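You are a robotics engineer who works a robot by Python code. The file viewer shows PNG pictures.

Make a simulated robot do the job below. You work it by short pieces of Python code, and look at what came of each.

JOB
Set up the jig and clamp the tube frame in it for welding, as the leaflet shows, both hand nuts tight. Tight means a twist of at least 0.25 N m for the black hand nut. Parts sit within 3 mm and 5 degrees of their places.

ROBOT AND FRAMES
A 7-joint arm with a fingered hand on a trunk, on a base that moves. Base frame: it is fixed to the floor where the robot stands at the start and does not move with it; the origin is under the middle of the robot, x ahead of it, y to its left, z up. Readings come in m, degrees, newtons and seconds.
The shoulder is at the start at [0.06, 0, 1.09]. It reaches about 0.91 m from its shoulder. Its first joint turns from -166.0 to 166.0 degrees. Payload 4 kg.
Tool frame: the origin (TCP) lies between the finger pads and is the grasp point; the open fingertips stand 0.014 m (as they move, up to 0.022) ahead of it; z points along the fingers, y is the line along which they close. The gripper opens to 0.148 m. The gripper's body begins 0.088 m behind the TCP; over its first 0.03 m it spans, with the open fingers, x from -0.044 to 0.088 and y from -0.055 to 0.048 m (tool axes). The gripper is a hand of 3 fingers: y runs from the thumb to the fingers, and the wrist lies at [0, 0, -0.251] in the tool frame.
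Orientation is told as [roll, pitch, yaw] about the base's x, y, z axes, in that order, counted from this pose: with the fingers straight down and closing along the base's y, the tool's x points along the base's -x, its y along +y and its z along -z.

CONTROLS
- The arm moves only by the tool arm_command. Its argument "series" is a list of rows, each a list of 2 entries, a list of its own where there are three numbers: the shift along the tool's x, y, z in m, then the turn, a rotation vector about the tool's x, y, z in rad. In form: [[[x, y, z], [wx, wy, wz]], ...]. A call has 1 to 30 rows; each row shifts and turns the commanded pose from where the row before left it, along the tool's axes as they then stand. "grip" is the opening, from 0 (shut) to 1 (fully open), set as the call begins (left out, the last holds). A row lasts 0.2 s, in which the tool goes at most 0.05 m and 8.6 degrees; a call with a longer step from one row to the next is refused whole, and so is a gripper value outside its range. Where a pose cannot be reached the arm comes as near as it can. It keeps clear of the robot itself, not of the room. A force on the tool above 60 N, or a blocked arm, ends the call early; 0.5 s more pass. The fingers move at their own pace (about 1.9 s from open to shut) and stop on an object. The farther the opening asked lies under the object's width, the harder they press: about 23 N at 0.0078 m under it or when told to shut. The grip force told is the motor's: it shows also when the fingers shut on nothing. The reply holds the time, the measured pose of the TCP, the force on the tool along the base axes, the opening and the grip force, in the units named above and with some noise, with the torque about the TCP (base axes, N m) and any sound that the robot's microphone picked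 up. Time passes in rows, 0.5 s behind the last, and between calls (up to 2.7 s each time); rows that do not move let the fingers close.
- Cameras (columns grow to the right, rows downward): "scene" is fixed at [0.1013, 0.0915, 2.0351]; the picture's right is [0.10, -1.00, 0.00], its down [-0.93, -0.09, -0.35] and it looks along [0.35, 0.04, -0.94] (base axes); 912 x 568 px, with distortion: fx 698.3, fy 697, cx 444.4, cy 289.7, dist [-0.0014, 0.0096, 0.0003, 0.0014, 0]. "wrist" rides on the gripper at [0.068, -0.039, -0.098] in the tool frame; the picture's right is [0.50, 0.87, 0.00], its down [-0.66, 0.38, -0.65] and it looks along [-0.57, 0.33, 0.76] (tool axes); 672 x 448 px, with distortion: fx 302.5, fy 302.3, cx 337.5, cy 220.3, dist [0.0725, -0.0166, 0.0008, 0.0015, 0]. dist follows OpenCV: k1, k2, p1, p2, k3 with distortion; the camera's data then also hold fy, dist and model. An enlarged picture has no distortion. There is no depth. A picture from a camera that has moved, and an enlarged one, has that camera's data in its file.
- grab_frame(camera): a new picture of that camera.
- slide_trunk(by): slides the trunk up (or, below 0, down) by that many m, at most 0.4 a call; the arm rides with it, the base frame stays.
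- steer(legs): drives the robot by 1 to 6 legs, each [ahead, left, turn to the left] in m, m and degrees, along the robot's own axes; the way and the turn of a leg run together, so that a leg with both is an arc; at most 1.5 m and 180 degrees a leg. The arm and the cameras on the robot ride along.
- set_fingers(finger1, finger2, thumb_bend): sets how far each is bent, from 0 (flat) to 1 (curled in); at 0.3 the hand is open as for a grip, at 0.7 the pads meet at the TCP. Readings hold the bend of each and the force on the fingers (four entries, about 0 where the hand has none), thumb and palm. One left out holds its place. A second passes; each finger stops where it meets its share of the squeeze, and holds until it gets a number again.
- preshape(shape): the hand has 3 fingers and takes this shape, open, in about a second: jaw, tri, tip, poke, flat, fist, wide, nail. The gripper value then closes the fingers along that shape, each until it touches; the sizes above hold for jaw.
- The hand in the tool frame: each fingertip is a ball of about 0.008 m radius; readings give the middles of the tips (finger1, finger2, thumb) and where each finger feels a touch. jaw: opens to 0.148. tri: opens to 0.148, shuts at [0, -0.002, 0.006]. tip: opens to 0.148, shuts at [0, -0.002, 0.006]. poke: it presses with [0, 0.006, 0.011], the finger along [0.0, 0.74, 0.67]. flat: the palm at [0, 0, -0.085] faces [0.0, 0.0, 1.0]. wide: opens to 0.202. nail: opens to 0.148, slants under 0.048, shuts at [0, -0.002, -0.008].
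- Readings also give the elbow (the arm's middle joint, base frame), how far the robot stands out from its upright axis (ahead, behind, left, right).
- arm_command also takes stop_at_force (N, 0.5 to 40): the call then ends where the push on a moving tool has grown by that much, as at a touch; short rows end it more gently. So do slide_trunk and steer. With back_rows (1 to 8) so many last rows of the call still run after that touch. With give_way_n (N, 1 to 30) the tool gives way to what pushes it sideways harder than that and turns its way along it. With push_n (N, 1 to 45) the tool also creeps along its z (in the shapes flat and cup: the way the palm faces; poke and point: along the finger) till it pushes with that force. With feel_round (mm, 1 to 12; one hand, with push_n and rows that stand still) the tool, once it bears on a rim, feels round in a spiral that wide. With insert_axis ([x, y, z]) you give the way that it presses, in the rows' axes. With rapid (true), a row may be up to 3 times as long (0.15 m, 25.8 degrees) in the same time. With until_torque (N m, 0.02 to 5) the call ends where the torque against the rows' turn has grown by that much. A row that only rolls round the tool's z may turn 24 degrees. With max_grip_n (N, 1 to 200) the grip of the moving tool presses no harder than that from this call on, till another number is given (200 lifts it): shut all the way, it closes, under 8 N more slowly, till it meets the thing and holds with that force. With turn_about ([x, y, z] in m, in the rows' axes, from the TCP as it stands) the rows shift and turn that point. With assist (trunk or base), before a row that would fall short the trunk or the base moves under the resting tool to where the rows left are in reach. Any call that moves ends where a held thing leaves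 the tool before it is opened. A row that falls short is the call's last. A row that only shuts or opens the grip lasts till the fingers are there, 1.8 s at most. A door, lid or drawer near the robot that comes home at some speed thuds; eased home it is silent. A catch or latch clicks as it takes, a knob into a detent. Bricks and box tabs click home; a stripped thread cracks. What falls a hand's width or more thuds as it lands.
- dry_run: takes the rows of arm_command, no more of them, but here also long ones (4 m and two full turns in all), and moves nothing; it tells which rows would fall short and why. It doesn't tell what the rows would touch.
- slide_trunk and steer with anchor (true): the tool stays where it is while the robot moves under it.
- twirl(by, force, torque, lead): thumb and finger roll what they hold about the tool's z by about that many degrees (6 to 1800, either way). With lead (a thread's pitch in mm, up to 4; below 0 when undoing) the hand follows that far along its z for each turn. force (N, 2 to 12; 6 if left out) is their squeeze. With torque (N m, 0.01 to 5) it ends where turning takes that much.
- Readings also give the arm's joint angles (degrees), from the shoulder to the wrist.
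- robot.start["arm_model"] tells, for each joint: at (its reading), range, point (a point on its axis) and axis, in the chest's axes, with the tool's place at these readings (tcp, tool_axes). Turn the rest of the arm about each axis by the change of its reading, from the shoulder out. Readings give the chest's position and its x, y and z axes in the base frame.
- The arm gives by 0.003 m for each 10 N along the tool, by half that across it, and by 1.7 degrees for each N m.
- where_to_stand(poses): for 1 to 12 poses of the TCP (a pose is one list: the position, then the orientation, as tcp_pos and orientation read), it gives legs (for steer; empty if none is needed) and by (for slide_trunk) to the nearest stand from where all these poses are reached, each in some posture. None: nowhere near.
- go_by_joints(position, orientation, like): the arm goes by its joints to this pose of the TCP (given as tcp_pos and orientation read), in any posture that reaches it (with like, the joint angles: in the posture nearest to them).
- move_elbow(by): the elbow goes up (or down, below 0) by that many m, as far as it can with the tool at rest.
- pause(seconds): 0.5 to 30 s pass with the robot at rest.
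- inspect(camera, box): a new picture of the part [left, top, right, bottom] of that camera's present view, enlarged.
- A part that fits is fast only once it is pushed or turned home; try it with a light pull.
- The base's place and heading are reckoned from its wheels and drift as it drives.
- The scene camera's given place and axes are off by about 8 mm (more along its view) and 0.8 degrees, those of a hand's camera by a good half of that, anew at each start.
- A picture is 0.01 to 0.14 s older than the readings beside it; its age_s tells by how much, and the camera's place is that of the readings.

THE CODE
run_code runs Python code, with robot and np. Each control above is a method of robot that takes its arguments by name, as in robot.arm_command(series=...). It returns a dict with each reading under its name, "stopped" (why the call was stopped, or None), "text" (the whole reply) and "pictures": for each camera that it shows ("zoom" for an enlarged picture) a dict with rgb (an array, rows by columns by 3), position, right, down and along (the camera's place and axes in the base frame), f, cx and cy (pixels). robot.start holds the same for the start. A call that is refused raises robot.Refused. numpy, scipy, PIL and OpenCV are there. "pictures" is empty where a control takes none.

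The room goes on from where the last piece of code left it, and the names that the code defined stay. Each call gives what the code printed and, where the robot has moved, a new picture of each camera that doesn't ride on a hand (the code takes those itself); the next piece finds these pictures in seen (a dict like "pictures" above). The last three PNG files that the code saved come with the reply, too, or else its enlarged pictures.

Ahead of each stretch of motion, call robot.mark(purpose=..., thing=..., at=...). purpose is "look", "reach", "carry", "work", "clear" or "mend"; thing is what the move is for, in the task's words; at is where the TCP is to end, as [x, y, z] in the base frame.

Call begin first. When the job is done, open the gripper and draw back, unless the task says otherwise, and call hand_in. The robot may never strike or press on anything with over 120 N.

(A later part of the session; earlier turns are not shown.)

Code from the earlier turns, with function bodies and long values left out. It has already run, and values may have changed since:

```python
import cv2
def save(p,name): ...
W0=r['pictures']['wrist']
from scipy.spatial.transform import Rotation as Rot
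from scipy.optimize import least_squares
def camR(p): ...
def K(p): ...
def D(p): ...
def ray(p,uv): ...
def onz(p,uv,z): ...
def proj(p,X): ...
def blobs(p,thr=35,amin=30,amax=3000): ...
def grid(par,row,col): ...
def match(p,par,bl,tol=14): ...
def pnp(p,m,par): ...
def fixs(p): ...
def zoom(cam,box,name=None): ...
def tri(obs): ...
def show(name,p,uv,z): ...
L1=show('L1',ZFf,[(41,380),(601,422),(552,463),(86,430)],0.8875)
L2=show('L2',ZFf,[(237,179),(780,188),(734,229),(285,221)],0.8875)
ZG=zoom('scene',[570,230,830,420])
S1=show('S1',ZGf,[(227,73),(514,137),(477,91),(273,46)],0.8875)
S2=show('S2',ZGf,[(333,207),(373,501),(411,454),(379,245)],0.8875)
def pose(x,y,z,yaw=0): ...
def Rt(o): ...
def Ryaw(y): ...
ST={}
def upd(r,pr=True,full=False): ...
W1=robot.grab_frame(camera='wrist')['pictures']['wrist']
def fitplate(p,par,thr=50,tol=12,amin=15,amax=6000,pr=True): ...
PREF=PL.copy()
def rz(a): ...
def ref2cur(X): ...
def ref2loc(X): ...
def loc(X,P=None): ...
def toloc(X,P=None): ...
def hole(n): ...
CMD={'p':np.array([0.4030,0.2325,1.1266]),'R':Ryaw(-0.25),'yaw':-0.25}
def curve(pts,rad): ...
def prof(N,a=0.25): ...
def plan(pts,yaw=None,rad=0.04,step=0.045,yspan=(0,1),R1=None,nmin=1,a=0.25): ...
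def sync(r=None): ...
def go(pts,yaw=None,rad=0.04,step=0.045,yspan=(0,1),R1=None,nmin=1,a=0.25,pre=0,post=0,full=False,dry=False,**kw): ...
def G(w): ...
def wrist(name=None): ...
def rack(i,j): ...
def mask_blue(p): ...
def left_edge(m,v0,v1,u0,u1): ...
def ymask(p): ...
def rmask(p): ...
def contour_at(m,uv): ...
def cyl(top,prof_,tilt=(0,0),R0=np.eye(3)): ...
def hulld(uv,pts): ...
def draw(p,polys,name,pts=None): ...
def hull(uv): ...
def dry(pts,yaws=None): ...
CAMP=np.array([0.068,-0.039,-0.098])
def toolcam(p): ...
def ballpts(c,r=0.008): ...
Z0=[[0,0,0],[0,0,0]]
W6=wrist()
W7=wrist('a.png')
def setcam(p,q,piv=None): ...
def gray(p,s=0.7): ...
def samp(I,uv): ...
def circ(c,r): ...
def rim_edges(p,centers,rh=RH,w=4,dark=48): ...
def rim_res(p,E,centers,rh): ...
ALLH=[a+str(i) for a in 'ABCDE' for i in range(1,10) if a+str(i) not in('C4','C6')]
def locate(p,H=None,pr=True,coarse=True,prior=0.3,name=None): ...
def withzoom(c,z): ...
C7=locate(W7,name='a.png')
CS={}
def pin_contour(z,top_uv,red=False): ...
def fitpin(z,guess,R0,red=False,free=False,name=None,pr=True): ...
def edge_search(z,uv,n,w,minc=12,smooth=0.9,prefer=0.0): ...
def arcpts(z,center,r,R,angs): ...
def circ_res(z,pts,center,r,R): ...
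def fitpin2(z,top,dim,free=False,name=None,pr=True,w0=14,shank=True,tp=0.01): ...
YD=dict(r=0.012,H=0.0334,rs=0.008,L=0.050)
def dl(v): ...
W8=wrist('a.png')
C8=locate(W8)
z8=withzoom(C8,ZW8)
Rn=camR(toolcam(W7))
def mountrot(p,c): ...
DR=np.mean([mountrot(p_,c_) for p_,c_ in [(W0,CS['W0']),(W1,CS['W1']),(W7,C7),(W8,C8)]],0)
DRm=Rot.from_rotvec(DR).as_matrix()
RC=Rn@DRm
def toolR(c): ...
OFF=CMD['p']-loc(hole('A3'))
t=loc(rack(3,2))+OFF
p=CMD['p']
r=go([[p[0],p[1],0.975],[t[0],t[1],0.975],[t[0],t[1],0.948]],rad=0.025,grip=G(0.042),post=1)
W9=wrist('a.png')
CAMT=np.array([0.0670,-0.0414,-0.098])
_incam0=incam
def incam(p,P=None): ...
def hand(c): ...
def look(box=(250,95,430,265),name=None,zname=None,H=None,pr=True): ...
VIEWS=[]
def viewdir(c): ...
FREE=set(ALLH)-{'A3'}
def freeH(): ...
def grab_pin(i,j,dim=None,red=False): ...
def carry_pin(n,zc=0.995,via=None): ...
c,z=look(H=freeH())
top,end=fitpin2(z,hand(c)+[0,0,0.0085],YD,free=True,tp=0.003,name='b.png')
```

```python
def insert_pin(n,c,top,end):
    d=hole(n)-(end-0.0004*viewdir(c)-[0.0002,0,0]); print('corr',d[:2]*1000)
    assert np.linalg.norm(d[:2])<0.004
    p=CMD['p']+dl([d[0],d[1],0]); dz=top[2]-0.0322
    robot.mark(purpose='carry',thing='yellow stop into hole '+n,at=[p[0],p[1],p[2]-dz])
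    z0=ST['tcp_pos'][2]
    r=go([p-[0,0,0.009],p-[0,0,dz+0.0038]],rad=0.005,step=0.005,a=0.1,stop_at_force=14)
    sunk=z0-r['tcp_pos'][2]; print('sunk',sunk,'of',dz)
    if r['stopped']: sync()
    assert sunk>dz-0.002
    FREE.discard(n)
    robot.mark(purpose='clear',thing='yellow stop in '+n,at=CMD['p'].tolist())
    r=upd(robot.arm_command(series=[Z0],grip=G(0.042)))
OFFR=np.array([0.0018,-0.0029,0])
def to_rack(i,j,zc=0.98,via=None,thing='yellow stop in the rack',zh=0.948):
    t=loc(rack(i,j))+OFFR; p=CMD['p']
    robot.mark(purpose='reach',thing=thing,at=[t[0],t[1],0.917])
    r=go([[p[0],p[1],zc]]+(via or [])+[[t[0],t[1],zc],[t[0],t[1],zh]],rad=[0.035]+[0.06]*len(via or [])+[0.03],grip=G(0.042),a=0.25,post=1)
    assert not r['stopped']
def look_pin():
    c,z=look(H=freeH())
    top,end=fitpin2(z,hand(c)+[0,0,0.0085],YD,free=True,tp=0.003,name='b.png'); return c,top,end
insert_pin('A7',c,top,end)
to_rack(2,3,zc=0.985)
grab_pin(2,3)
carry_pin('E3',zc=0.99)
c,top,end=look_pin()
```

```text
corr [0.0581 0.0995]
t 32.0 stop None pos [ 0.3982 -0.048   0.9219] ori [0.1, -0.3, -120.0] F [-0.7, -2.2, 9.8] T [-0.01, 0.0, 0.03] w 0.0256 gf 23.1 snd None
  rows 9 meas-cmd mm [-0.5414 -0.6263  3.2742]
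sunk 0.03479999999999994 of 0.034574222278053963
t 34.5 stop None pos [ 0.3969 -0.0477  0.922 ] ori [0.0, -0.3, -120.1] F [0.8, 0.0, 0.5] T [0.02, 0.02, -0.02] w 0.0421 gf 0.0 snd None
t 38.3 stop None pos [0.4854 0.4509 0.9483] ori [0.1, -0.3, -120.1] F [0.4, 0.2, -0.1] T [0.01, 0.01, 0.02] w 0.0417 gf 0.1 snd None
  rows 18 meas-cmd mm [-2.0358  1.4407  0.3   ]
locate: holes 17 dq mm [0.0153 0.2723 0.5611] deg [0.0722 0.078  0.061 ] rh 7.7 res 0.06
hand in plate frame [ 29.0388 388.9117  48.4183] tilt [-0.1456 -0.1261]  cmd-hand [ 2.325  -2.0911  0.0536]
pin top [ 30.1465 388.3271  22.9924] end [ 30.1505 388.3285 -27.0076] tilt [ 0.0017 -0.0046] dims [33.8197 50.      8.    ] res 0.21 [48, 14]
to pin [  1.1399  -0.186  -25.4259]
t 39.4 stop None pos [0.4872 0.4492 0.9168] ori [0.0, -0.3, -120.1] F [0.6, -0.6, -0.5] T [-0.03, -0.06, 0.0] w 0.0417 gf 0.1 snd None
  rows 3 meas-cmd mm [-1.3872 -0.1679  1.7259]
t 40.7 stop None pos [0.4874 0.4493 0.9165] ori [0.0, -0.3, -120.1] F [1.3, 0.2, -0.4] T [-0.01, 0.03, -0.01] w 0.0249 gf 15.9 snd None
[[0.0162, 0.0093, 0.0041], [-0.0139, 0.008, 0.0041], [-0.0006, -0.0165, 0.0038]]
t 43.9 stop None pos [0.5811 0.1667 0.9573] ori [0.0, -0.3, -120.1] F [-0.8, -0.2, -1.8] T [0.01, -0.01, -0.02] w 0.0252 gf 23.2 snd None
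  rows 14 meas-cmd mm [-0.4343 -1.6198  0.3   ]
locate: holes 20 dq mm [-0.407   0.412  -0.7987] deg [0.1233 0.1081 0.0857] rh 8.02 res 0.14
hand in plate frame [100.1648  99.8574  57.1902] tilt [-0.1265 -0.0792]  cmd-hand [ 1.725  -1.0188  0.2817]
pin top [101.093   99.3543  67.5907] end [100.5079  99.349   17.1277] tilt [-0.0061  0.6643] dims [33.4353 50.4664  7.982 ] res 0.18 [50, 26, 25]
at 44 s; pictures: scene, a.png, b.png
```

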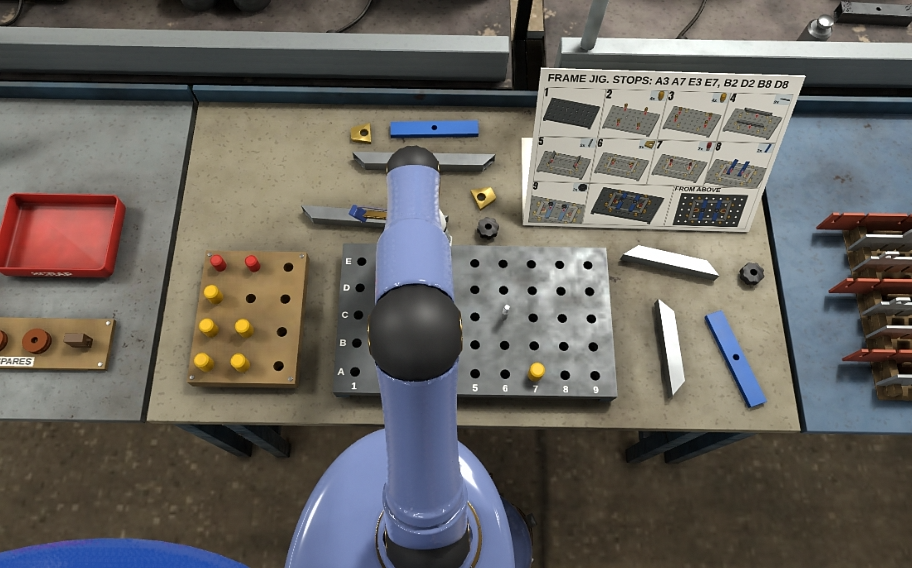

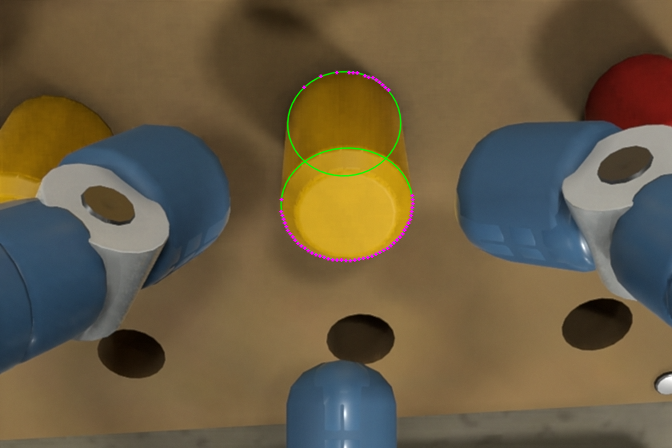

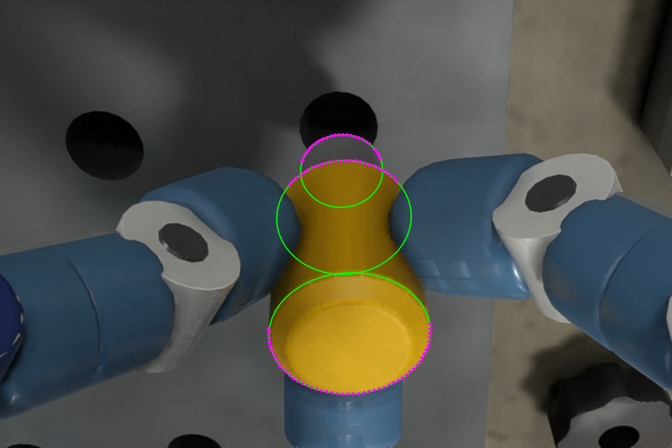

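```python
insert_pin('E3',c,top,end)
OFFR=np.array([0.0022,-0.0029,0])
to_rack(1,3,zc=0.975)
grab_pin(1,3)
carry_pin('E7',zc=1.003)
c,top,end=look_pin()
```

```text
corr [-0.34    0.2523]
t 46.1 stop None pos [0.5798 0.1682 0.922 ] ori [0.1, -0.3, -120.1] F [0.0, -2.7, 5.9] T [-0.04, -0.04, 0.03] w 0.0256 gf 22.9 snd None
  rows 9 meas-cmd mm [-1.3747 -0.3433  4.1907]
sunk 0.0353 of 0.035390712732284814
t 48.4 stop None pos [0.5798 0.1681 0.9222] ori [0.0, -0.3, -120.1] F [1.0, 0.4, -0.3] T [0.0, 0.0, 0.0] w 0.0423 gf 0.0 snd None
t 51.2 stop None pos [0.4822 0.5082 0.9483] ori [0.1, -0.3, -120.1] F [0.8, -0.2, 0.2] T [-0.01, 0.0, 0.01] w 0.0423 gf 0.2 snd None
  rows 13 meas-cmd mm [-0.6926 -1.0554  0.3   ]
locate: holes 10 dq mm [-0.6478  1.1749  0.4545] deg [-0.0219  0.0621  0.0226] rh 7.66 res 0.058
hand in plate frame [ 29.2374 447.9413  48.6114] tilt [-0.1332 -0.1259]  cmd-hand [ 2.4471 -1.1403 -0.1395]
pin top [ 29.9559 448.6183  23.5565] end [ 29.9594 448.6167 -26.4435] tilt [-0.0019 -0.004 ] dims [33.4862 50.      8.    ] res 0.17 [42, 11]
to pin [  0.7503   1.0757 -25.0548]
t 52.2 stop None pos [0.4813 0.5096 0.9165] ori [0.1, -0.3, -120.1] F [0.4, 0.3, 0.4] T [0.02, 0.0, -0.01] w 0.0423 gf 0.2 snd None
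  rows 3 meas-cmd mm [-2.2518 -0.7893  1.0548]
t 53.5 stop None pos [0.4816 0.5104 0.9162] ori [0.1, -0.3, -120.1] F [-0.5, 0.4, 0.4] T [-0.02, -0.03, -0.02] w 0.0236 gf 16.1 snd None
[[0.0147, 0.0075, 0.0051], [-0.0141, 0.0083, 0.0037], [-0.0001, -0.0176, 0.0061]]
t 58.4 stop None pos [ 0.5972 -0.0314  0.9575] ori [0.0, -0.3, -120.0] F [0.3, -0.2, -0.2] T [0.0, 0.01, 0.01] w 0.0232 gf 23.2 snd None
  rows 24 meas-cmd mm [-0.8117 -0.3998  0.5   ]
locate: holes 11 dq mm [ 0.6806  0.422  -1.2979] deg [-0.0442  0.0171  0.1138] rh 8.06 res 0.088
hand in plate frame [100.8    -99.924   56.7374] tilt [-0.15   -0.1069]  cmd-hand [ 1.11   -1.2889  0.7344]
pin top [ 100.8051 -101.015    66.0857] end [ 100.2513 -101.0308   16.5133] tilt [-0.0183  0.6401] dims [32.9809 49.5756  7.959 ] res 0.17 [50, 26, 25]
at 58 s; pictures: scene, a.png, b.png
```

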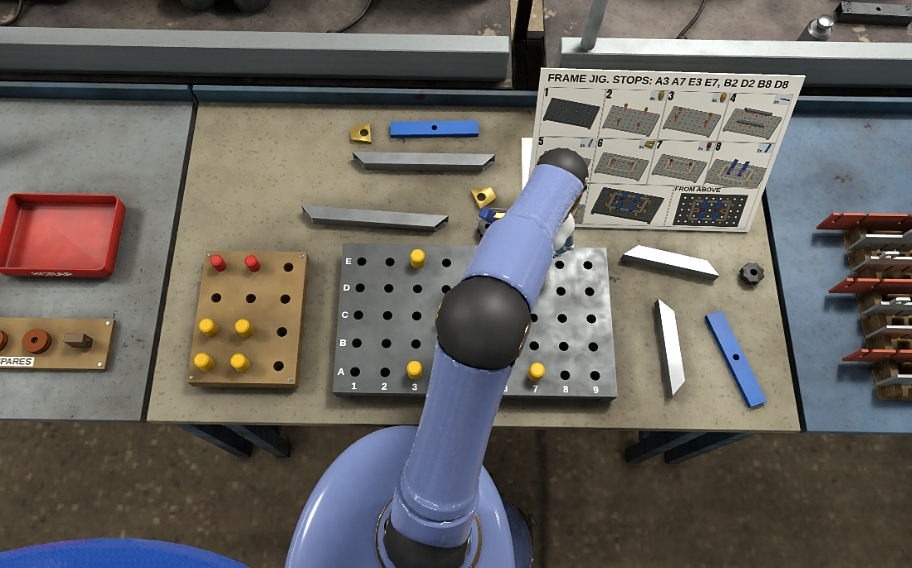

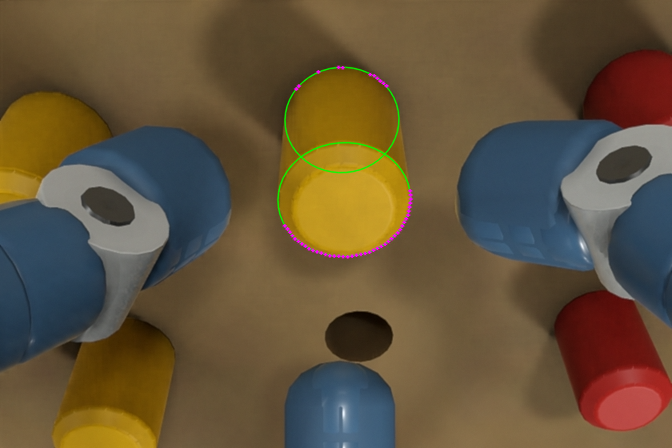

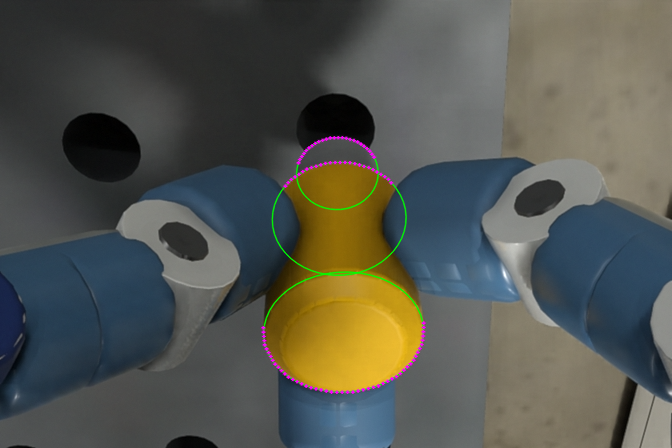

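```python
def insert_pin(n,c,top,end):
    d=hole(n)-(end-0.0001*viewdir(c)-[0.0001,0,0]); print('corr',d[:2]*1000)
    assert np.linalg.norm(d[:2])<0.004
    p=CMD['p']+dl([d[0],d[1],0]); dz=top[2]-0.0322
    robot.mark(purpose='carry',thing='yellow stop into hole '+n,at=[p[0],p[1],p[2]-dz])
    z0=ST['tcp_pos'][2]
    r=go([p-[0,0,0.009],p-[0,0,dz+0.0038]],rad=0.005,step=0.005,a=0.1,stop_at_force=14)
    sunk=z0-r['tcp_pos'][2]; print('sunk',sunk,'of',dz)
    if r['stopped']: sync()
    assert sunk>dz-0.002
    FREE.discard(n)
    robot.mark(purpose='clear',thing='yellow stop in '+n,at=CMD['p'].tolist())
    r=upd(robot.arm_command(series=[Z0],grip=G(0.042)))
insert_pin('E7',c,top,end)
to_rack(2,2,zc=0.985)
grab_pin(2,2)
carry_pin('B2',zc=0.988)
c,top,end=look_pin()
insert_pin('B2',c,top,end)
to_rack(1,2,zc=0.972)
grab_pin(1,2)
carry_pin('D2',zc=0.988)
c,top,end=look_pin()
```

```text
corr [-0.1593  0.9311]
t 60.5 stop None pos [ 0.597  -0.031   0.9231] ori [0.1, -0.3, -120.1] F [-0.8, -2.3, 5.4] T [0.05, 0.0, 0.0] w 0.0235 gf 23.3 snd None
  rows 9 meas-cmd mm [-0.7763 -0.9146  3.7857]
sunk 0.034399999999999986 of 0.0338857494208974
t 62.8 stop None pos [ 0.5972 -0.031   0.9233] ori [0.0, -0.3, -120.1] F [0.0, -0.3, -0.3] T [0.0, 0.02, 0.03] w 0.0412 gf 0.0 snd None
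t 66.5 stop None pos [0.4268 0.4433 0.9485] ori [0.1, -0.4, -120.1] F [0.2, -0.4, -0.1] T [0.01, 0.01, 0.01] w 0.042 gf 0.0 snd None
  rows 18 meas-cmd mm [-1.2398 -1.2161  0.5   ]
locate: holes 14 dq mm [-0.398   1.3451 -0.0714] deg [0.0559 0.0702 0.0545] rh 7.64 res 0.064
hand in plate frame [-30.067  387.3189  47.6797] tilt [-0.1355 -0.1221]  cmd-hand [ 1.7026 -0.5773  0.7922]
pin top [-29.8744 388.7201  23.4632] end [-29.8759 388.7206 -26.5368] tilt [0.0005 0.0017] dims [33.6262 50.      8.    ] res 0.2 [49, 17]
to pin [  0.2246   1.8    -24.2165]
t 67.6 stop None pos [0.4276 0.4454 0.9148] ori [0.1, -0.3, -120.1] F [-0.3, 0.9, 1.0] T [0.03, 0.01, -0.01] w 0.042 gf 0.1 snd None
  rows 3 meas-cmd mm [-0.5154 -0.9285 -1.4835]
t 68.6 stop None pos [0.4276 0.4451 0.9143] ori [0.1, -0.3, -120.1] F [0.3, -0.1, 0.0] T [0.01, -0.02, -0.03] w 0.0225 gf 20.0 snd None
[[0.0154, 0.0082, 0.0051], [-0.0149, 0.0079, 0.0039], [0.0001, -0.0171, 0.0054]]
Traceback (most recent call last):
  File "code33", line 17, in <module>
    grab_pin(2,2)
    ~~~~~~~~^^^^^
  File "code30", line 30, in grab_pin
    assert abs(r['gripper_width']-0.0245)<0.002 and np.linalg.norm(r['contact_force'])<5
           ^^^^^^^^^^^^^^^^^^^^^^^^^^^^^^^^^^^^^^^^^^^^^^^^^^^^^^^^^^^^^^^^^^^^^^^^^^^^^
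AssertionError
at 69 s; pictures: scene, a.png
```

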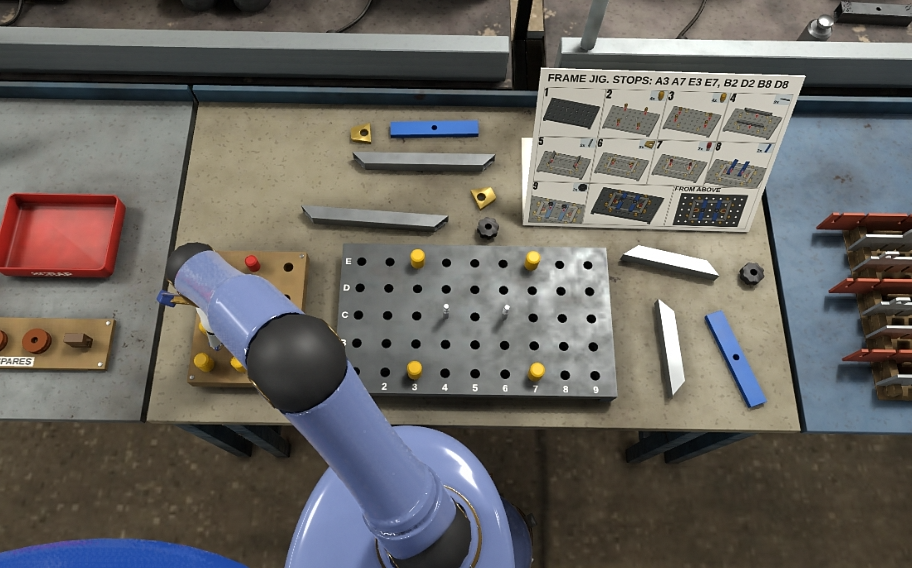

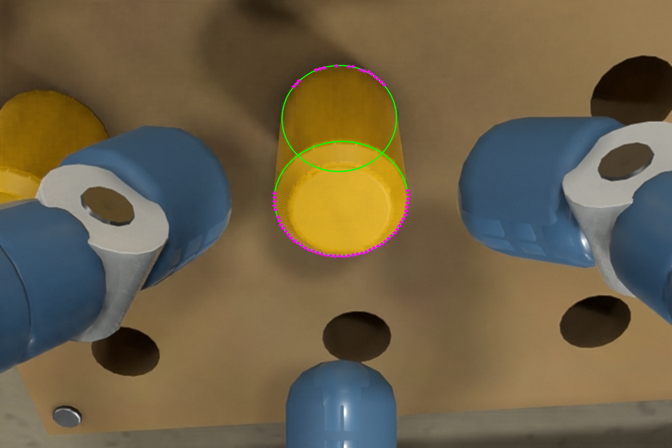

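```python
def grab_pin(i,j,dim=None):
    dim=dim or YD
    c,z=look(H=freeH())
    g=np.r_[rack(i,j)[:2],0.0236]-[0,0.001,0]
    top,_=fitpin2(z,g,dim,free=True,shank=False,tp=0.002,name='a.png',w0=18)
    d=top-0.0004*viewdir(c)-hand(c); print('to pin',d*1000)
    assert np.linalg.norm(d[:2])<0.005 and abs(top[2]-0.0243)<0.004
    p=CMD['p']+dl([d[0],d[1],0]); zt=CMD['p'][2]+d[2]-0.0075
    r=go([[p[0],p[1],p[2]-0.012],[p[0],p[1],zt]],rad=0.008,step=0.014)
    r=upd(robot.arm_command(series=[Z0],grip=G(0.012))); print(r['fingertips'])
    assert abs(r['gripper_width']-0.0235)<0.0035 and np.linalg.norm(r['contact_force'])<5
print(ST['finger forces'])
carry_pin('B2',zc=0.988)
c,top,end=look_pin()
insert_pin('B2',c,top,end)
OFFR=np.array([0.0022,-0.0018,0])
to_rack(1,2,zc=0.972)
grab_pin(1,2)
carry_pin('D2',zc=0.988)
c,top,end=look_pin()
```

```text
[16.0, 15.0, 0.0, 0.1, 15.3, 0.0]
t 71.2 stop None pos [0.4262 0.2052 0.9572] ori [0.0, -0.3, -120.1] F [0.1, 0.9, -1.6] T [0.02, -0.01, -0.03] w 0.0226 gf 23.3 snd None
  rows 12 meas-cmd mm [-1.7249 -0.5918  0.2   ]
locate: holes 22 dq mm [ 0.1711  1.401  -0.9341] deg [ 0.074   0.0729 -0.0889] rh 8.02 res 0.17
hand in plate frame [-48.9301 150.596   56.9113] tilt [-0.1535 -0.0433]  cmd-hand [ 0.8838 -1.8294  0.5605]
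pin top [-48.8452 149.1762  66.6473] end [-48.8736 149.166   17.0988] tilt [-0.0118  0.0329] dims [33.012  49.5485  7.9055] res 0.17 [50, 26, 18]
corr [-1.0344  0.7343]
t 73.4 stop None pos [0.4264 0.2052 0.9215] ori [0.1, -0.2, -120.0] F [0.4, -0.6, 7.0] T [-0.02, -0.02, 0.04] w 0.0228 gf 23.2 snd None
  rows 9 meas-cmd mm [-0.4335 -1.2384  2.7473]
sunk 0.035700000000000065 of 0.03444726028229644
t 75.1 stop None pos [0.4265 0.2053 0.9212] ori [0.1, -0.3, -120.1] F [-0.7, -0.2, 0.3] T [0.01, -0.01, -0.02] w 0.0422 gf 0.1 snd None
t 77.8 stop None pos [0.4233 0.5045 0.9458] ori [0.1, -0.4, -120.1] F [0.1, -0.4, 0.0] T [-0.03, -0.01, 0.04] w 0.0422 gf 0.1 snd None
  rows 12 meas-cmd mm [ 0.2034 -0.9121 -2.2   ]
locate: holes 10 dq mm [-1.1676  1.5436  0.2984] deg [0.0994 0.1011 0.0337] rh 7.65 res 0.059
hand in plate frame [-29.06   449.2043  47.0085] tilt [-0.1378 -0.1664]  cmd-hand [ 0.8544 -1.4393  1.4634]
pin top [-29.8363 448.8617  23.6321] end [-29.8447 448.862  -26.3679] tilt [0.0004 0.0096] dims [33.3298 50.      8.    ] res 0.17 [46, 16]
to pin [ -0.7442   0.056  -23.3763]
t 78.7 stop None pos [0.4211 0.5058 0.9155] ori [0.1, -0.4, -120.0] F [-0.1, 0.3, 0.1] T [0.01, 0.06, 0.0] w 0.0422 gf 0.0 snd None
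  rows 3 meas-cmd mm [-1.2503  0.3933 -1.6237]
t 80.0 stop None pos [0.4211 0.5059 0.9155] ori [0.0, -0.3, -120.0] F [0.0, 0.6, 0.0] T [0.0, 0.0, -0.02] w 0.0196 gf 15.4 snd None
[[0.0154, 0.0089, 0.0049], [-0.0134, 0.0092, 0.006], [0.0, -0.0159, 0.0053]]
Traceback (most recent call last):
  File "code34", line 19, in <module>
    grab_pin(1,2)
    ~~~~~~~~^^^^^
  File "code34", line 12, in grab_pin
    assert abs(r['gripper_width']-0.0235)<0.0035 and np.linalg.norm(r['contact_force'])<5
           ^^^^^^^^^^^^^^^^^^^^^^^^^^^^^^^^^^^^^^^^^^^^^^^^^^^^^^^^^^^^^^^^^^^^^^^^^^^^^^
AssertionError
at 80 s; pictures: scene, b.png, a.png
```

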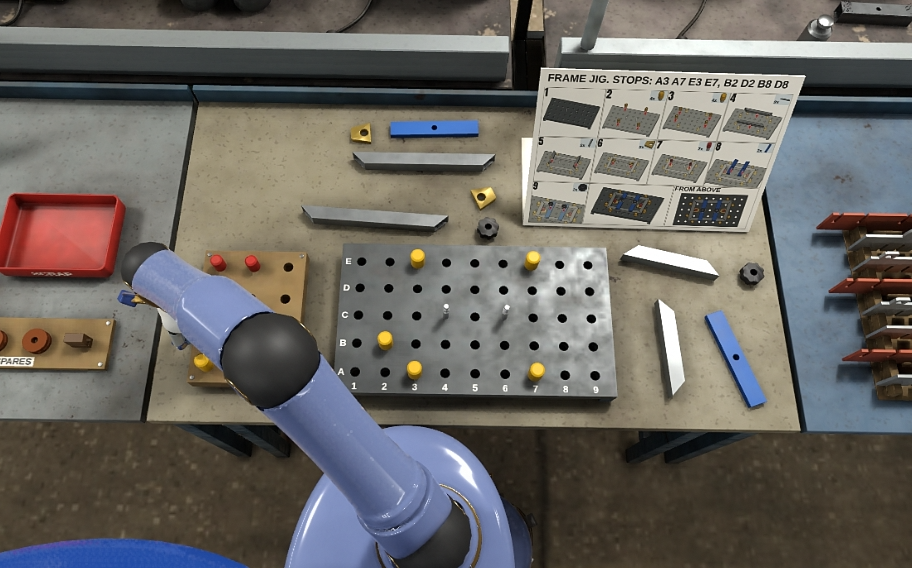

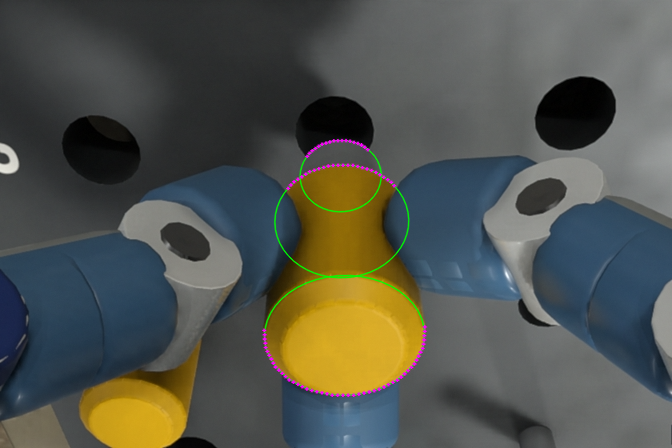

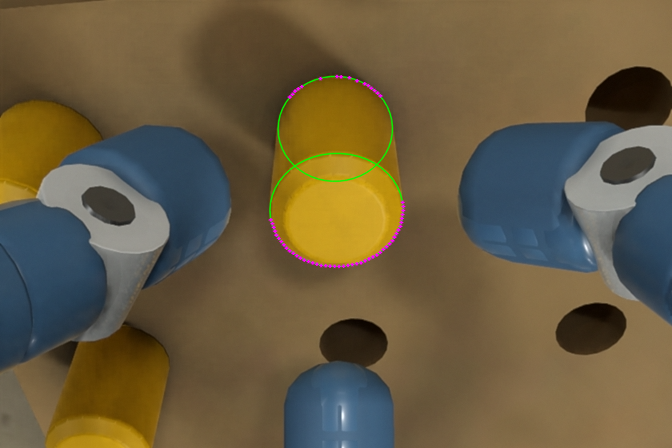

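```python
print(ST['text'])
zoom('wrist',[230,95,450,285],'a.png');
```

```text
t: 80.0
tcp_pos: [0.4211, 0.5059, 0.9155]
orientation: [0.0, -0.3, -120.0]
contact_force: [0.0, 0.6, 0.0]
mean force: [0.21, 0.38, 0.18]
ft_torque: [0.0, 0.0, -0.02]
gripper_width: 0.0196
gripper_force: 15.4
shape: jaw
bend: [0.65, 0.66, 0.65]
finger forces: [13.3, 12.7, 0.0, 0.0, 14.0, 0.0]
fingertips: [[0.0154, 0.0089, 0.0049], [-0.0134, 0.0092, 0.006], [0.0, -0.0159, 0.0053]]
touch: [[0.0116, 0.0062, 0.0052], [-0.0089, 0.0058, 0.0063], [-0.0003, -0.0103, 0.0045]]
joint angles: [-48.8, 36.0, 6.9, 93.1, -5.2, 51.3, 87.5]
elbow: [0.2703, 0.2788, 1.3415]
joints allow a turn about the tool's z of: [130.0, -300.0]
trunk travel left (down, up): [-0.525, 0.065]
robot x, y, heading: [0.0654, 0.1017, -0.2]
stands out: [0.412, 0.333, 0.513, 0.327]
chest position: [0.0648, 0.1031, 1.0895]
chest axes: [[1.0, -0.0037, -0.0001], [0.0037, 1.0, -0.0003], [0.0001, 0.0003, 1.0]]
at 80 s; pictures: a.png
```

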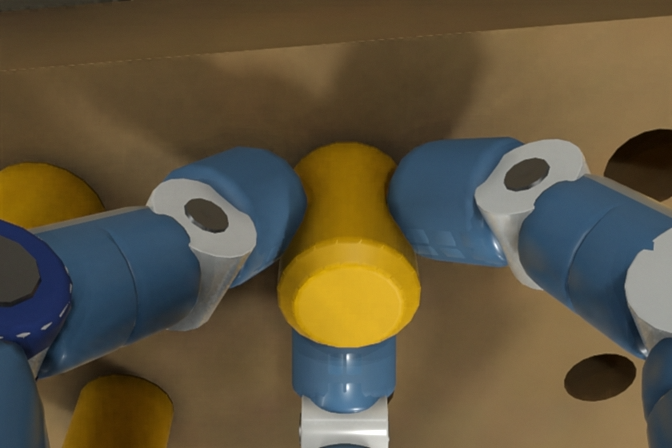

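```python
def held_ok(fmin=6):
    f=ST['finger forces']; return min(f[0],f[1],f[4])>fmin and np.linalg.norm(ST['contact_force'])<6
def grab_pin(i,j,dim=None):
    dim=dim or YD
    c,z=look(H=freeH())
    g=np.r_[rack(i,j)[:2],0.0236]-[0,0.001,0]
    top,_=fitpin2(z,g,dim,free=True,shank=False,tp=0.002,name='a.png',w0=18)
    d=top-0.0004*viewdir(c)-hand(c); print('to pin',d*1000)
    assert np.linalg.norm(d[:2])<0.005 and abs(top[2]-0.0243)<0.004
    p=CMD['p']+dl([d[0],d[1],0]); zt=CMD['p'][2]+d[2]-0.0075
    r=go([[p[0],p[1],p[2]-0.012],[p[0],p[1],zt]],rad=0.008,step=0.014)
    r=upd(robot.arm_command(series=[Z0],grip=G(0.012))); print(r['fingertips'],r['finger forces'])
    assert held_ok() and r['gripper_width']>0.016
carry_pin('D2',zc=0.988)
c,top,end=look_pin()
insert_pin('D2',c,top,end)
to_rack(2,1,zc=0.972)
grab_pin(2,1)
carry_pin('B8',zc=1.003)
c,top,end=look_pin()
```

```text
t 83.3 stop None pos [0.5268 0.2132 0.9568] ori [0.0, -0.3, -120.1] F [0.0, 0.0, -0.5] T [0.0, 0.0, 0.0] w 0.0196 gf 21.8 snd None
  rows 15 meas-cmd mm [-0.785  -0.8305 -0.2   ]
locate: holes 23 dq mm [ 0.1232  1.3947 -0.7547] deg [0.0462 0.0604 0.1012] rh 8.02 res 0.156
hand in plate frame [ 49.9535 149.1999  56.2254] tilt [-0.1103 -0.0721]  cmd-hand [ 1.8814 -0.3461  1.2465]
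pin top [ 50.5722 148.0086  65.181 ] end [ 51.597  147.9884  15.2488] tilt [-0.0233 -1.1757] dims [33.1358 49.9427  7.9408] res 0.19 [50, 26, 21]
corr [-1.5049  1.912 ]
t 85.4 stop None pos [0.5247 0.2149 0.9223] ori [0.1, -0.3, -120.1] F [0.2, -3.1, 5.8] T [-0.04, 0.04, -0.01] w 0.0196 gf 22.2 snd None
  rows 9 meas-cmd mm [-1.2276 -0.912   2.081 ]
sunk 0.034499999999999975 of 0.03298098096577872
t 87.7 stop None pos [0.5247 0.2148 0.9225] ori [0.0, -0.3, -120.1] F [-0.3, -0.6, -0.1] T [-0.01, 0.02, 0.02] w 0.0425 gf 0.0 snd None
t 90.0 stop None pos [0.3666 0.4395 0.9474] ori [0.1, -0.4, -120.1] F [0.8, -0.6, -0.8] T [-0.01, -0.03, -0.01] w 0.0426 gf 0.1 snd None
  rows 11 meas-cmd mm [-1.6438 -1.1729 -0.6   ]
locate: holes 9 dq mm [-1.047   1.2786 -0.4192] deg [-0.0258  0.0357  0.0232] rh 7.63 res 0.093
hand in plate frame [-90.7484 389.1905  47.3247] tilt [-0.1177 -0.19  ]  cmd-hand [ 2.5359 -1.2864  1.1472]
pin top [-90.1114 388.2838  23.1242] end [-90.1319 388.2835 -26.8758] tilt [-0.0004  0.0235] dims [33.6739 50.      8.    ] res 0.2 [46, 17]
to pin [  0.6685  -0.5079 -24.2005]
t 91.0 stop None pos [0.3679 0.4401 0.9162] ori [0.1, -0.3, -120.0] F [-0.3, -0.2, -0.6] T [-0.01, 0.02, 0.01] w 0.0426 gf 0.1 snd None
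  rows 3 meas-cmd mm [-1.0519 -0.1218 -0.0995]
t 92.1 stop None pos [0.3677 0.4401 0.9159] ori [0.0, -0.3, -120.1] F [-0.4, 0.7, -0.5] T [0.0, 0.03, 0.01] w 0.0259 gf 16.0 snd None
[[0.0153, 0.0078, 0.0042], [-0.0138, 0.0079, 0.0039], [0.0006, -0.0172, 0.0042]] [13.5, 12.8, 0.1, 0.0, 13.6, 0.1]
t 97.1 stop None pos [ 0.4542 -0.0941  0.9574] ori [0.0, -0.3, -120.0] F [0.2, 0.3, -1.1] T [0.0, 0.01, -0.01] w 0.0259 gf 22.3 snd None
  rows 24 meas-cmd mm [ 1.559  -0.9117  0.4   ]
locate: holes 9 dq mm [ 0.1891  2.1622 -0.585 ] deg [-0.029   0.0244  0.0223] rh 8.08 res 0.067
hand in plate frame [ -49.149  -150.4436   57.3235] tilt [-0.14   -0.1616]  cmd-hand [ 1.0163 -0.7753  0.1483]
pin top [ -48.984  -151.1761   67.4551] end [ -48.4781 -151.195    17.7745] tilt [-0.0218 -0.5834] dims [33.0231 49.6831  7.9454] res 0.16 [50, 26, 24]
at 97 s; pictures: scene, a.png, b.png
```

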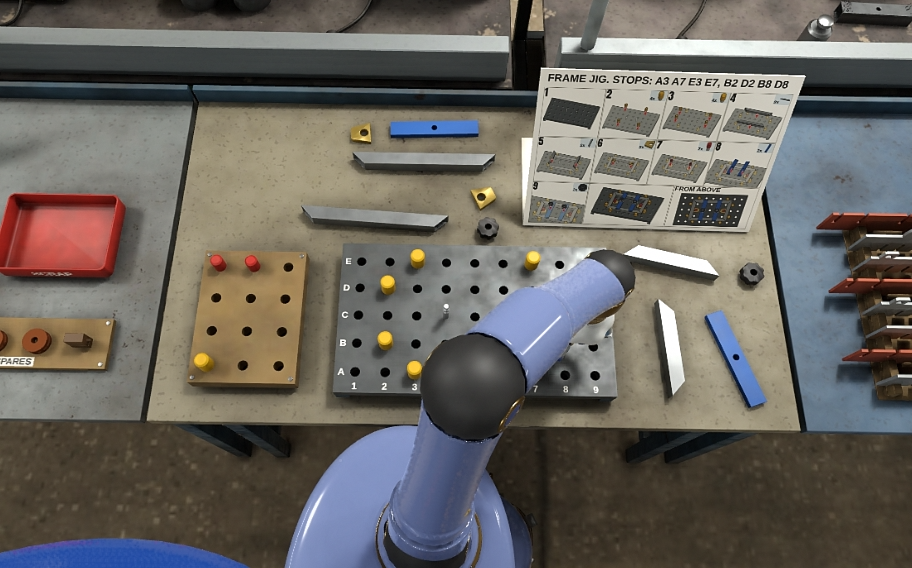

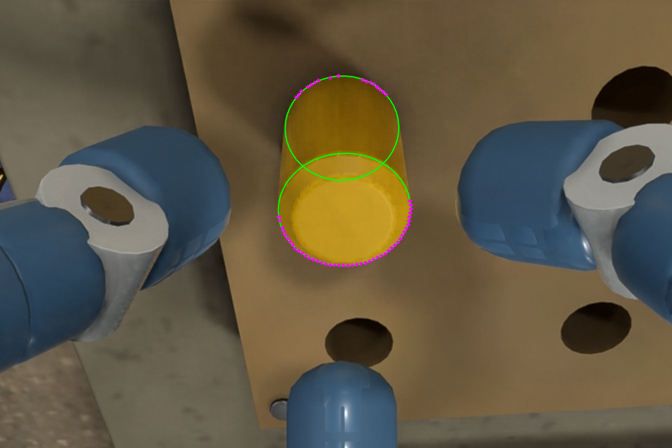

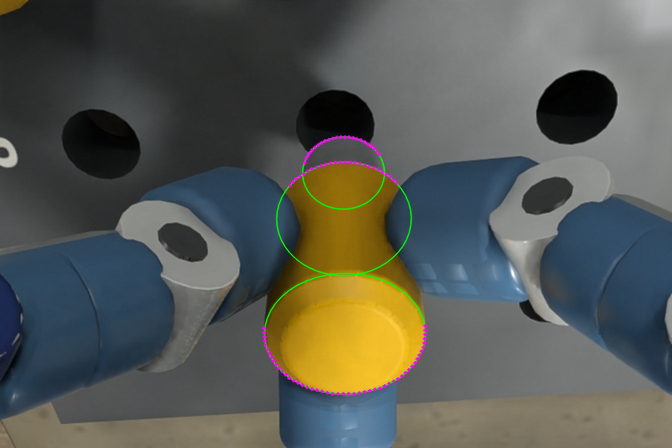

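```python
insert_pin('B8',c,top,end-[0,-0.0003,0])
to_rack(1,1,zc=0.985)
grab_pin(1,1)
carry_pin('D8',zc=1.005)
c,top,end=look_pin()
insert_pin('D8',c,top,end-[0,-0.0003,0])
c,z=look(H=freeH(),name='a.png')
```

```text
corr [-1.43    0.7953]
t 99.1 stop None pos [ 0.4513 -0.0933  0.9209] ori [0.1, -0.3, -120.0] F [-0.8, -0.1, 7.6] T [0.03, 0.08, -0.02] w 0.026 gf 23.1 snd None
  rows 9 meas-cmd mm [ 0.1496 -0.7865  2.9551]
sunk 0.03649999999999998 of 0.035255052300129326
t 101.9 stop None pos [ 0.4514 -0.0932  0.9214] ori [0.1, -0.3, -120.1] F [-0.5, 0.3, 0.0] T [0.02, 0.0, -0.03] w 0.0407 gf 0.0 snd None
t 106.6 stop None pos [0.3626 0.4989 0.9486] ori [0.1, -0.3, -120.1] F [0.3, 0.2, -0.3] T [0.03, 0.01, -0.01] w 0.0417 gf 0.0 snd None
  rows 21 meas-cmd mm [-0.7006 -1.5689  0.6   ]
locate: holes 6 dq mm [-0.1039  1.9579 -0.7159] deg [ 0.0837  0.0126 -0.0081] rh 7.62 res 0.075
hand in plate frame [-88.3955 448.7463  48.092 ] tilt [-0.0837 -0.0202]  cmd-hand [ 0.1544 -1.0375  0.3799]
pin top [-89.894  448.6089  23.4051] end [-89.9044 448.6086 -26.5949] tilt [-0.0003  0.0119] dims [33.6763 50.      8.    ] res 0.2 [49, 17]
to pin [ -1.4667   0.2614 -24.6869]
t 107.6 stop None pos [0.3616 0.5001 0.915 ] ori [0.1, -0.3, -120.1] F [0.4, -0.2, -1.1] T [0.01, 0.01, 0.0] w 0.0417 gf 0.1 snd None
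  rows 3 meas-cmd mm [-0.2173 -0.5086 -0.8131]
t 108.8 stop None pos [0.3615 0.5004 0.9147] ori [0.0, -0.3, -120.1] F [-0.5, 0.8, -0.2] T [0.01, -0.01, 0.01] w 0.0226 gf 16.5 snd None
[[0.0155, 0.0086, 0.0047], [-0.0139, 0.0077, 0.0045], [0.0002, -0.0169, 0.005]] [14.2, 12.0, 0.0, 0.0, 13.1, 0.1]
t 114.3 stop None pos [ 0.5526 -0.0862  0.9577] ori [0.0, -0.3, -120.1] F [0.0, -0.2, -1.3] T [0.02, 0.01, -0.01] w 0.0226 gf 23.8 snd None
  rows 26 meas-cmd mm [ 0.2989 -1.2504  0.7   ]
locate: holes 8 dq mm [-0.9594  2.0539 -0.709 ] deg [-0.0428  0.0939 -0.0402] rh 8.09 res 0.07
hand in plate frame [  50.9341 -150.8456   56.7753] tilt [-0.084  -0.0779]  cmd-hand [ 0.9004 -0.3815  0.6966]
pin top [  51.4077 -151.6978   67.5225] end [  51.2893 -151.7119   17.7532] tilt [-0.0163  0.1363] dims [33.0071 49.7695  7.9097] res 0.18 [50, 26, 26]
corr [-1.1972  1.3122]
t 116.4 stop None pos [ 0.5492 -0.0852  0.9213] ori [0.2, -0.2, -120.1] F [0.2, 0.1, 5.6] T [0.04, 0.01, 0.01] w 0.0227 gf 23.0 snd None
  rows 9 meas-cmd mm [-1.7998 -1.4595  3.4225]
sunk 0.03639999999999999 of 0.03532253065531225
t 118.5 stop None pos [ 0.5494 -0.0851  0.9215] ori [0.0, -0.2, -120.1] F [0.0, 0.6, 0.0] T [0.0, -0.01, -0.01] w 0.0432 gf 0.2 snd None
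locate: holes 6 dq mm [-0.2267  2.0118 -0.1803] deg [0.0568 0.0745 0.0099] rh 8.12 res 0.111
hand in plate frame [  49.8671 -149.4929   21.2525] tilt [-0.1007 -0.112 ]  cmd-hand [ 0.7739 -0.4326 -2.9032]
at 118 s; pictures: scene, b.png, a.png
```

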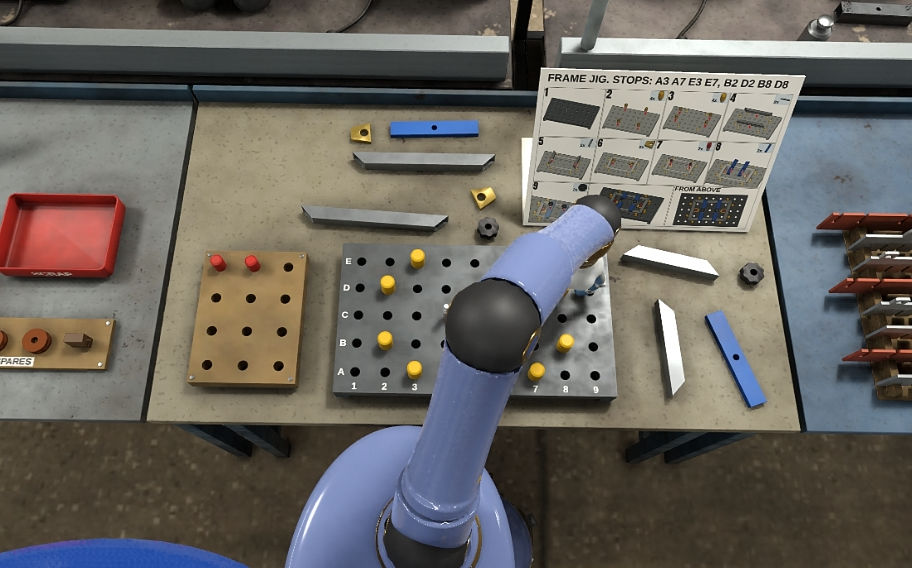

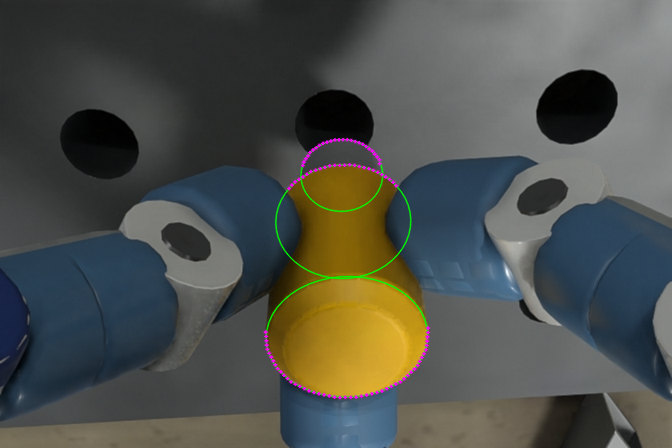

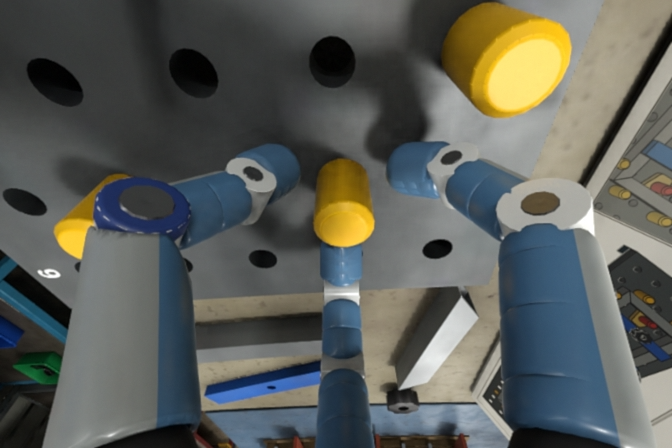

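```python
C9=VIEWS[0]
def crop(p,box,s=4):
    x0,y0,x1,y1=box; return cv2.resize(p['rgb'][y0:y1,x0:x1],None,fx=s,fy=s,interpolation=cv2.INTER_CUBIC)
save(np.hstack([crop(W7,(130,0,270,240),3),crop(W8,(110,0,250,240),3)]),'a.png')
save(crop(W9,(0,60,300,448),2),'b.png')
for a,b_ in [((203,80),(170,105)),((227,172),(203,192))]:
    X,e=tri([(C7,a),(C8,b_)]); print(loc(X),e)
X,e=tri([(C7,(203,80)),(C8,(170,105)),(C9,(212,308))]); print(loc(X),e)
X,e=tri([(C7,(227,172)),(C8,(203,192)),(C9,(221,345))]); print(loc(X),e)
SC=robot.grab_frame(camera='scene')['pictures']['scene']
zoom('scene',[270,400,560,568],'c.png');
```

```text
[0.3002 0.1779 0.8749] 0.00042828189099077284
[0.2773 0.0917 0.8284] 0.0030580646875466118
[0.2899 0.1703 0.8521] 0.0018087248575022895
[0.2937 0.1163 0.8655] 0.003974221219540953
at 118 s; pictures: a.png, b.png, c.png
```

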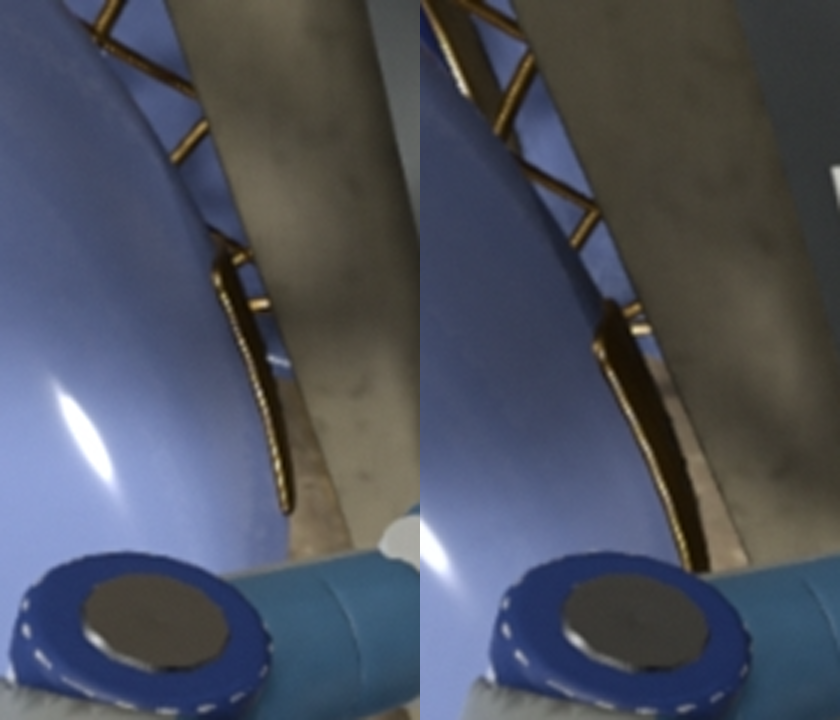

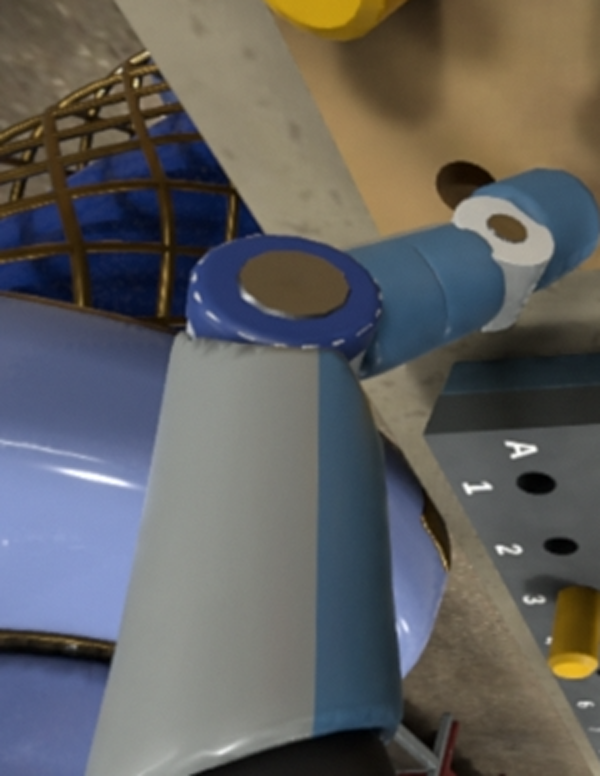

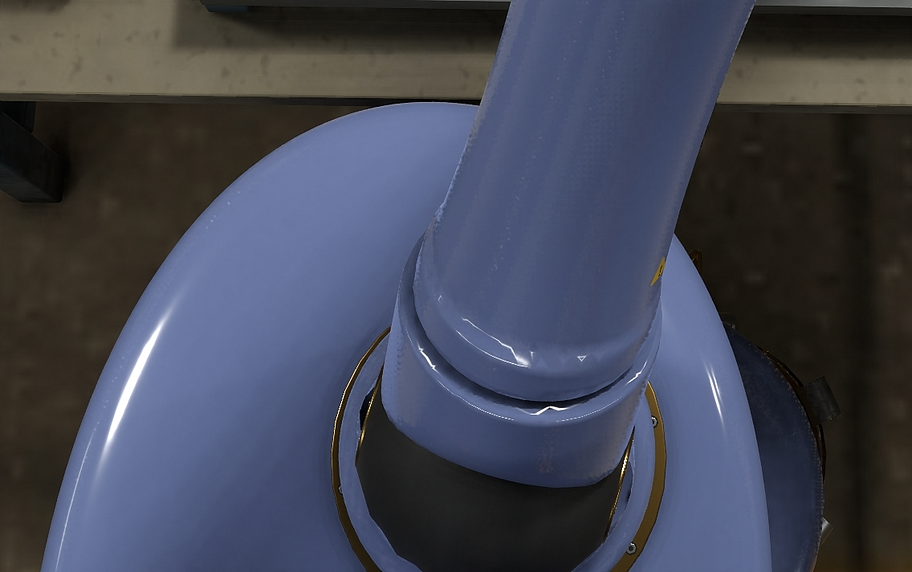

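```python
def sloc(p):
    pp=fixs(p); R=rz(PREF[3]).T@camR(pp); pp['right'],pp['down'],pp['along']=R.T; pp['position']=ref2loc(pp['position']); return pp
ZBL=-0.038
def seg_pts(z,A,B,n=24,m=0.08,inside=None):
    t=np.linspace(m,1-m,n)[:,None]; uv=proj(z,A+(B-A)*t); tg=np.gradient(uv,axis=0); nn=np.c_[tg[:,1],-tg[:,0]]; nn/=np.linalg.norm(nn,axis=1,keepdims=True)
    if inside is not None and (uv.mean(0)-proj(z,inside))@nn.mean(0)<0: nn=-nn
    return uv,nn
def line_res(z,pts,A,B):
    o=np.array(z['position']); n=np.cross(A-o,B-o); n/=np.linalg.norm(n); return ray(z,pts)@n*z['f']
def poly_world(V,x):
    # V in part axes (top face z=0); x = x,y,z,yaw,rx,ry
    R=rz(x[3])@Rot.from_rotvec([x[4],x[5],0]).as_matrix(); return np.array(V)@R.T+x[:3]
def tubeV(L,w=0.025,h=0.025):
    # outer side toward +x, long axis along y; origin in the middle of the top face
    T=[[w/2,L/2,0],[w/2,-L/2,0],[-w/2,-L/2+w,0],[-w/2,L/2-w,0]]
    return np.array(T+[[a,b_,-h] for a,b_,_ in T])
def fit_poly(zs,Vf,x0,sig,edges,ws=(8,4,2.5),minc=10,name=None,pr=True,n=24,filt=None,prefer=0.3):
    x=np.array(x0,float); x0=x.copy(); sig=np.array(sig,float)
    if not isinstance(zs,list): zs=[zs]
    for w in ws:
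        V=poly_world(Vf(x),x); Es=[]
        for iz,z in enumerate(zs):
            for e in edges:
                a,b_=e[:2]; A,B=V[a],V[b_]
                if len(e)>2: A,B=V[a]+(V[b_]-V[a])*e[2],V[a]+(V[b_]-V[a])*e[3]
                uv,nn=seg_pts(z,A,B,n=n,inside=V[:4].mean(0)); E=edge_search(z,uv,nn,w,minc=minc,prefer=prefer)
                if filt is not None and len(E): E=E[filt(z,E)]
                if len(E)>2: Es.append((iz,a,b_,E))
        def f(x):
            V=poly_world(Vf(x),x); return np.r_[np.concatenate([line_res(zs[iz],E[:,:2],V[a],V[b_]) for iz,a,b_,E in Es]),(x-x0)/sig]
        res=least_squares(f,x,loss='cauchy',f_scale=0.7,x_scale=1e-3); x=res.x
    if pr: print('fit xyz',x[:3]*1000,'yaw,tilt',np.degrees(x[3:6]),'dims',x[6:]*1000,'res',round(np.median(np.abs(res.fun)),2),[(a,b_,len(E)) for iz,a,b_,E in Es])
    if name:
        V=poly_world(Vf(x),x); names=name if isinstance(name,list) else [name]
        for iz,nm in enumerate(names):
            z=zs[iz]; draw(z,[proj(z,np.linspace(V[e[0]],V[e[1]],12))[list(range(12))+list(range(11,-1,-1))] for e in edges],nm,np.vstack([E for j,a,b_,E in Es if j==iz])[:,:2])
    return x
def init_tube(C):
    C=ref2loc(C); m=C.mean(0); o=C[:2].mean(0)-C[2:].mean(0); d=C[0]-C[1]; nrm=np.array([d[1],-d[0]]); nrm*=np.sign(nrm@o[:2])
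    return [m[0],m[1],ZBL+0.025,np.arctan2(nrm[1],nrm[0]),0,0]
TOP=[(0,1),(1,2),(2,3),(3,0)]
zl2=sloc(zoom('scene',[340,125,510,195])); zl1=sloc(zoom('scene',[290,185,460,250]))
sg=[0.01,0.01,1e-6,0.1,1e-6,1e-6,0.01,0.01]
xL2=fit_poly(zl2,lambda x:tubeV(x[6],x[7]),init_tube(L2)+[0.273,0.025],sg,TOP,name='a.png')
xL1=fit_poly(zl1,lambda x:tubeV(x[6],x[7]),init_tube(L1)+[0.273,0.025],sg,TOP,name='b.png')
zg=sloc(ZG)
xS1=fit_poly(zg,lambda x:tubeV(x[6],x[7]),init_tube(S1)+[0.173,0.025],sg,TOP,ws=(5,3,2))
xS2=fit_poly(zg,lambda x:tubeV(x[6],x[7]),init_tube(S2)+[0.173,0.025],sg,TOP,ws=(5,3,2),name='c.png')
```

```text
fit xyz [319.685   95.6261 -13.    ] yaw,tilt [ 0.028  0.    -0.   ] dims [272.7466  24.2652] res 0.05 [(0, 1, 24), (1, 2, 24), (2, 3, 24), (3, 0, 24)]
fit xyz [195.7966 184.3744 -13.    ] yaw,tilt [-3.5267  0.     -0.    ] dims [272.5685  24.3012] res 0.06 [(0, 1, 24), (1, 2, 24), (2, 3, 24), (3, 0, 24)]
fit xyz [ 120.923  -355.1998  -13.    ] yaw,tilt [167.0435   0.      -0.    ] dims [172.0425  24.1057] res 0.02 [(0, 1, 24), (1, 2, 24), (2, 3, 24), (3, 0, 24)]
fit xyz [ -41.9321 -339.3181  -13.    ] yaw,tilt [92.4374 -0.     -0.    ] dims [172.4104  24.2832] res 0.02 [(0, 1, 24), (1, 2, 24), (2, 3, 24), (3, 0, 24)]
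at 118 s; pictures: a.png, b.png, c.png
```

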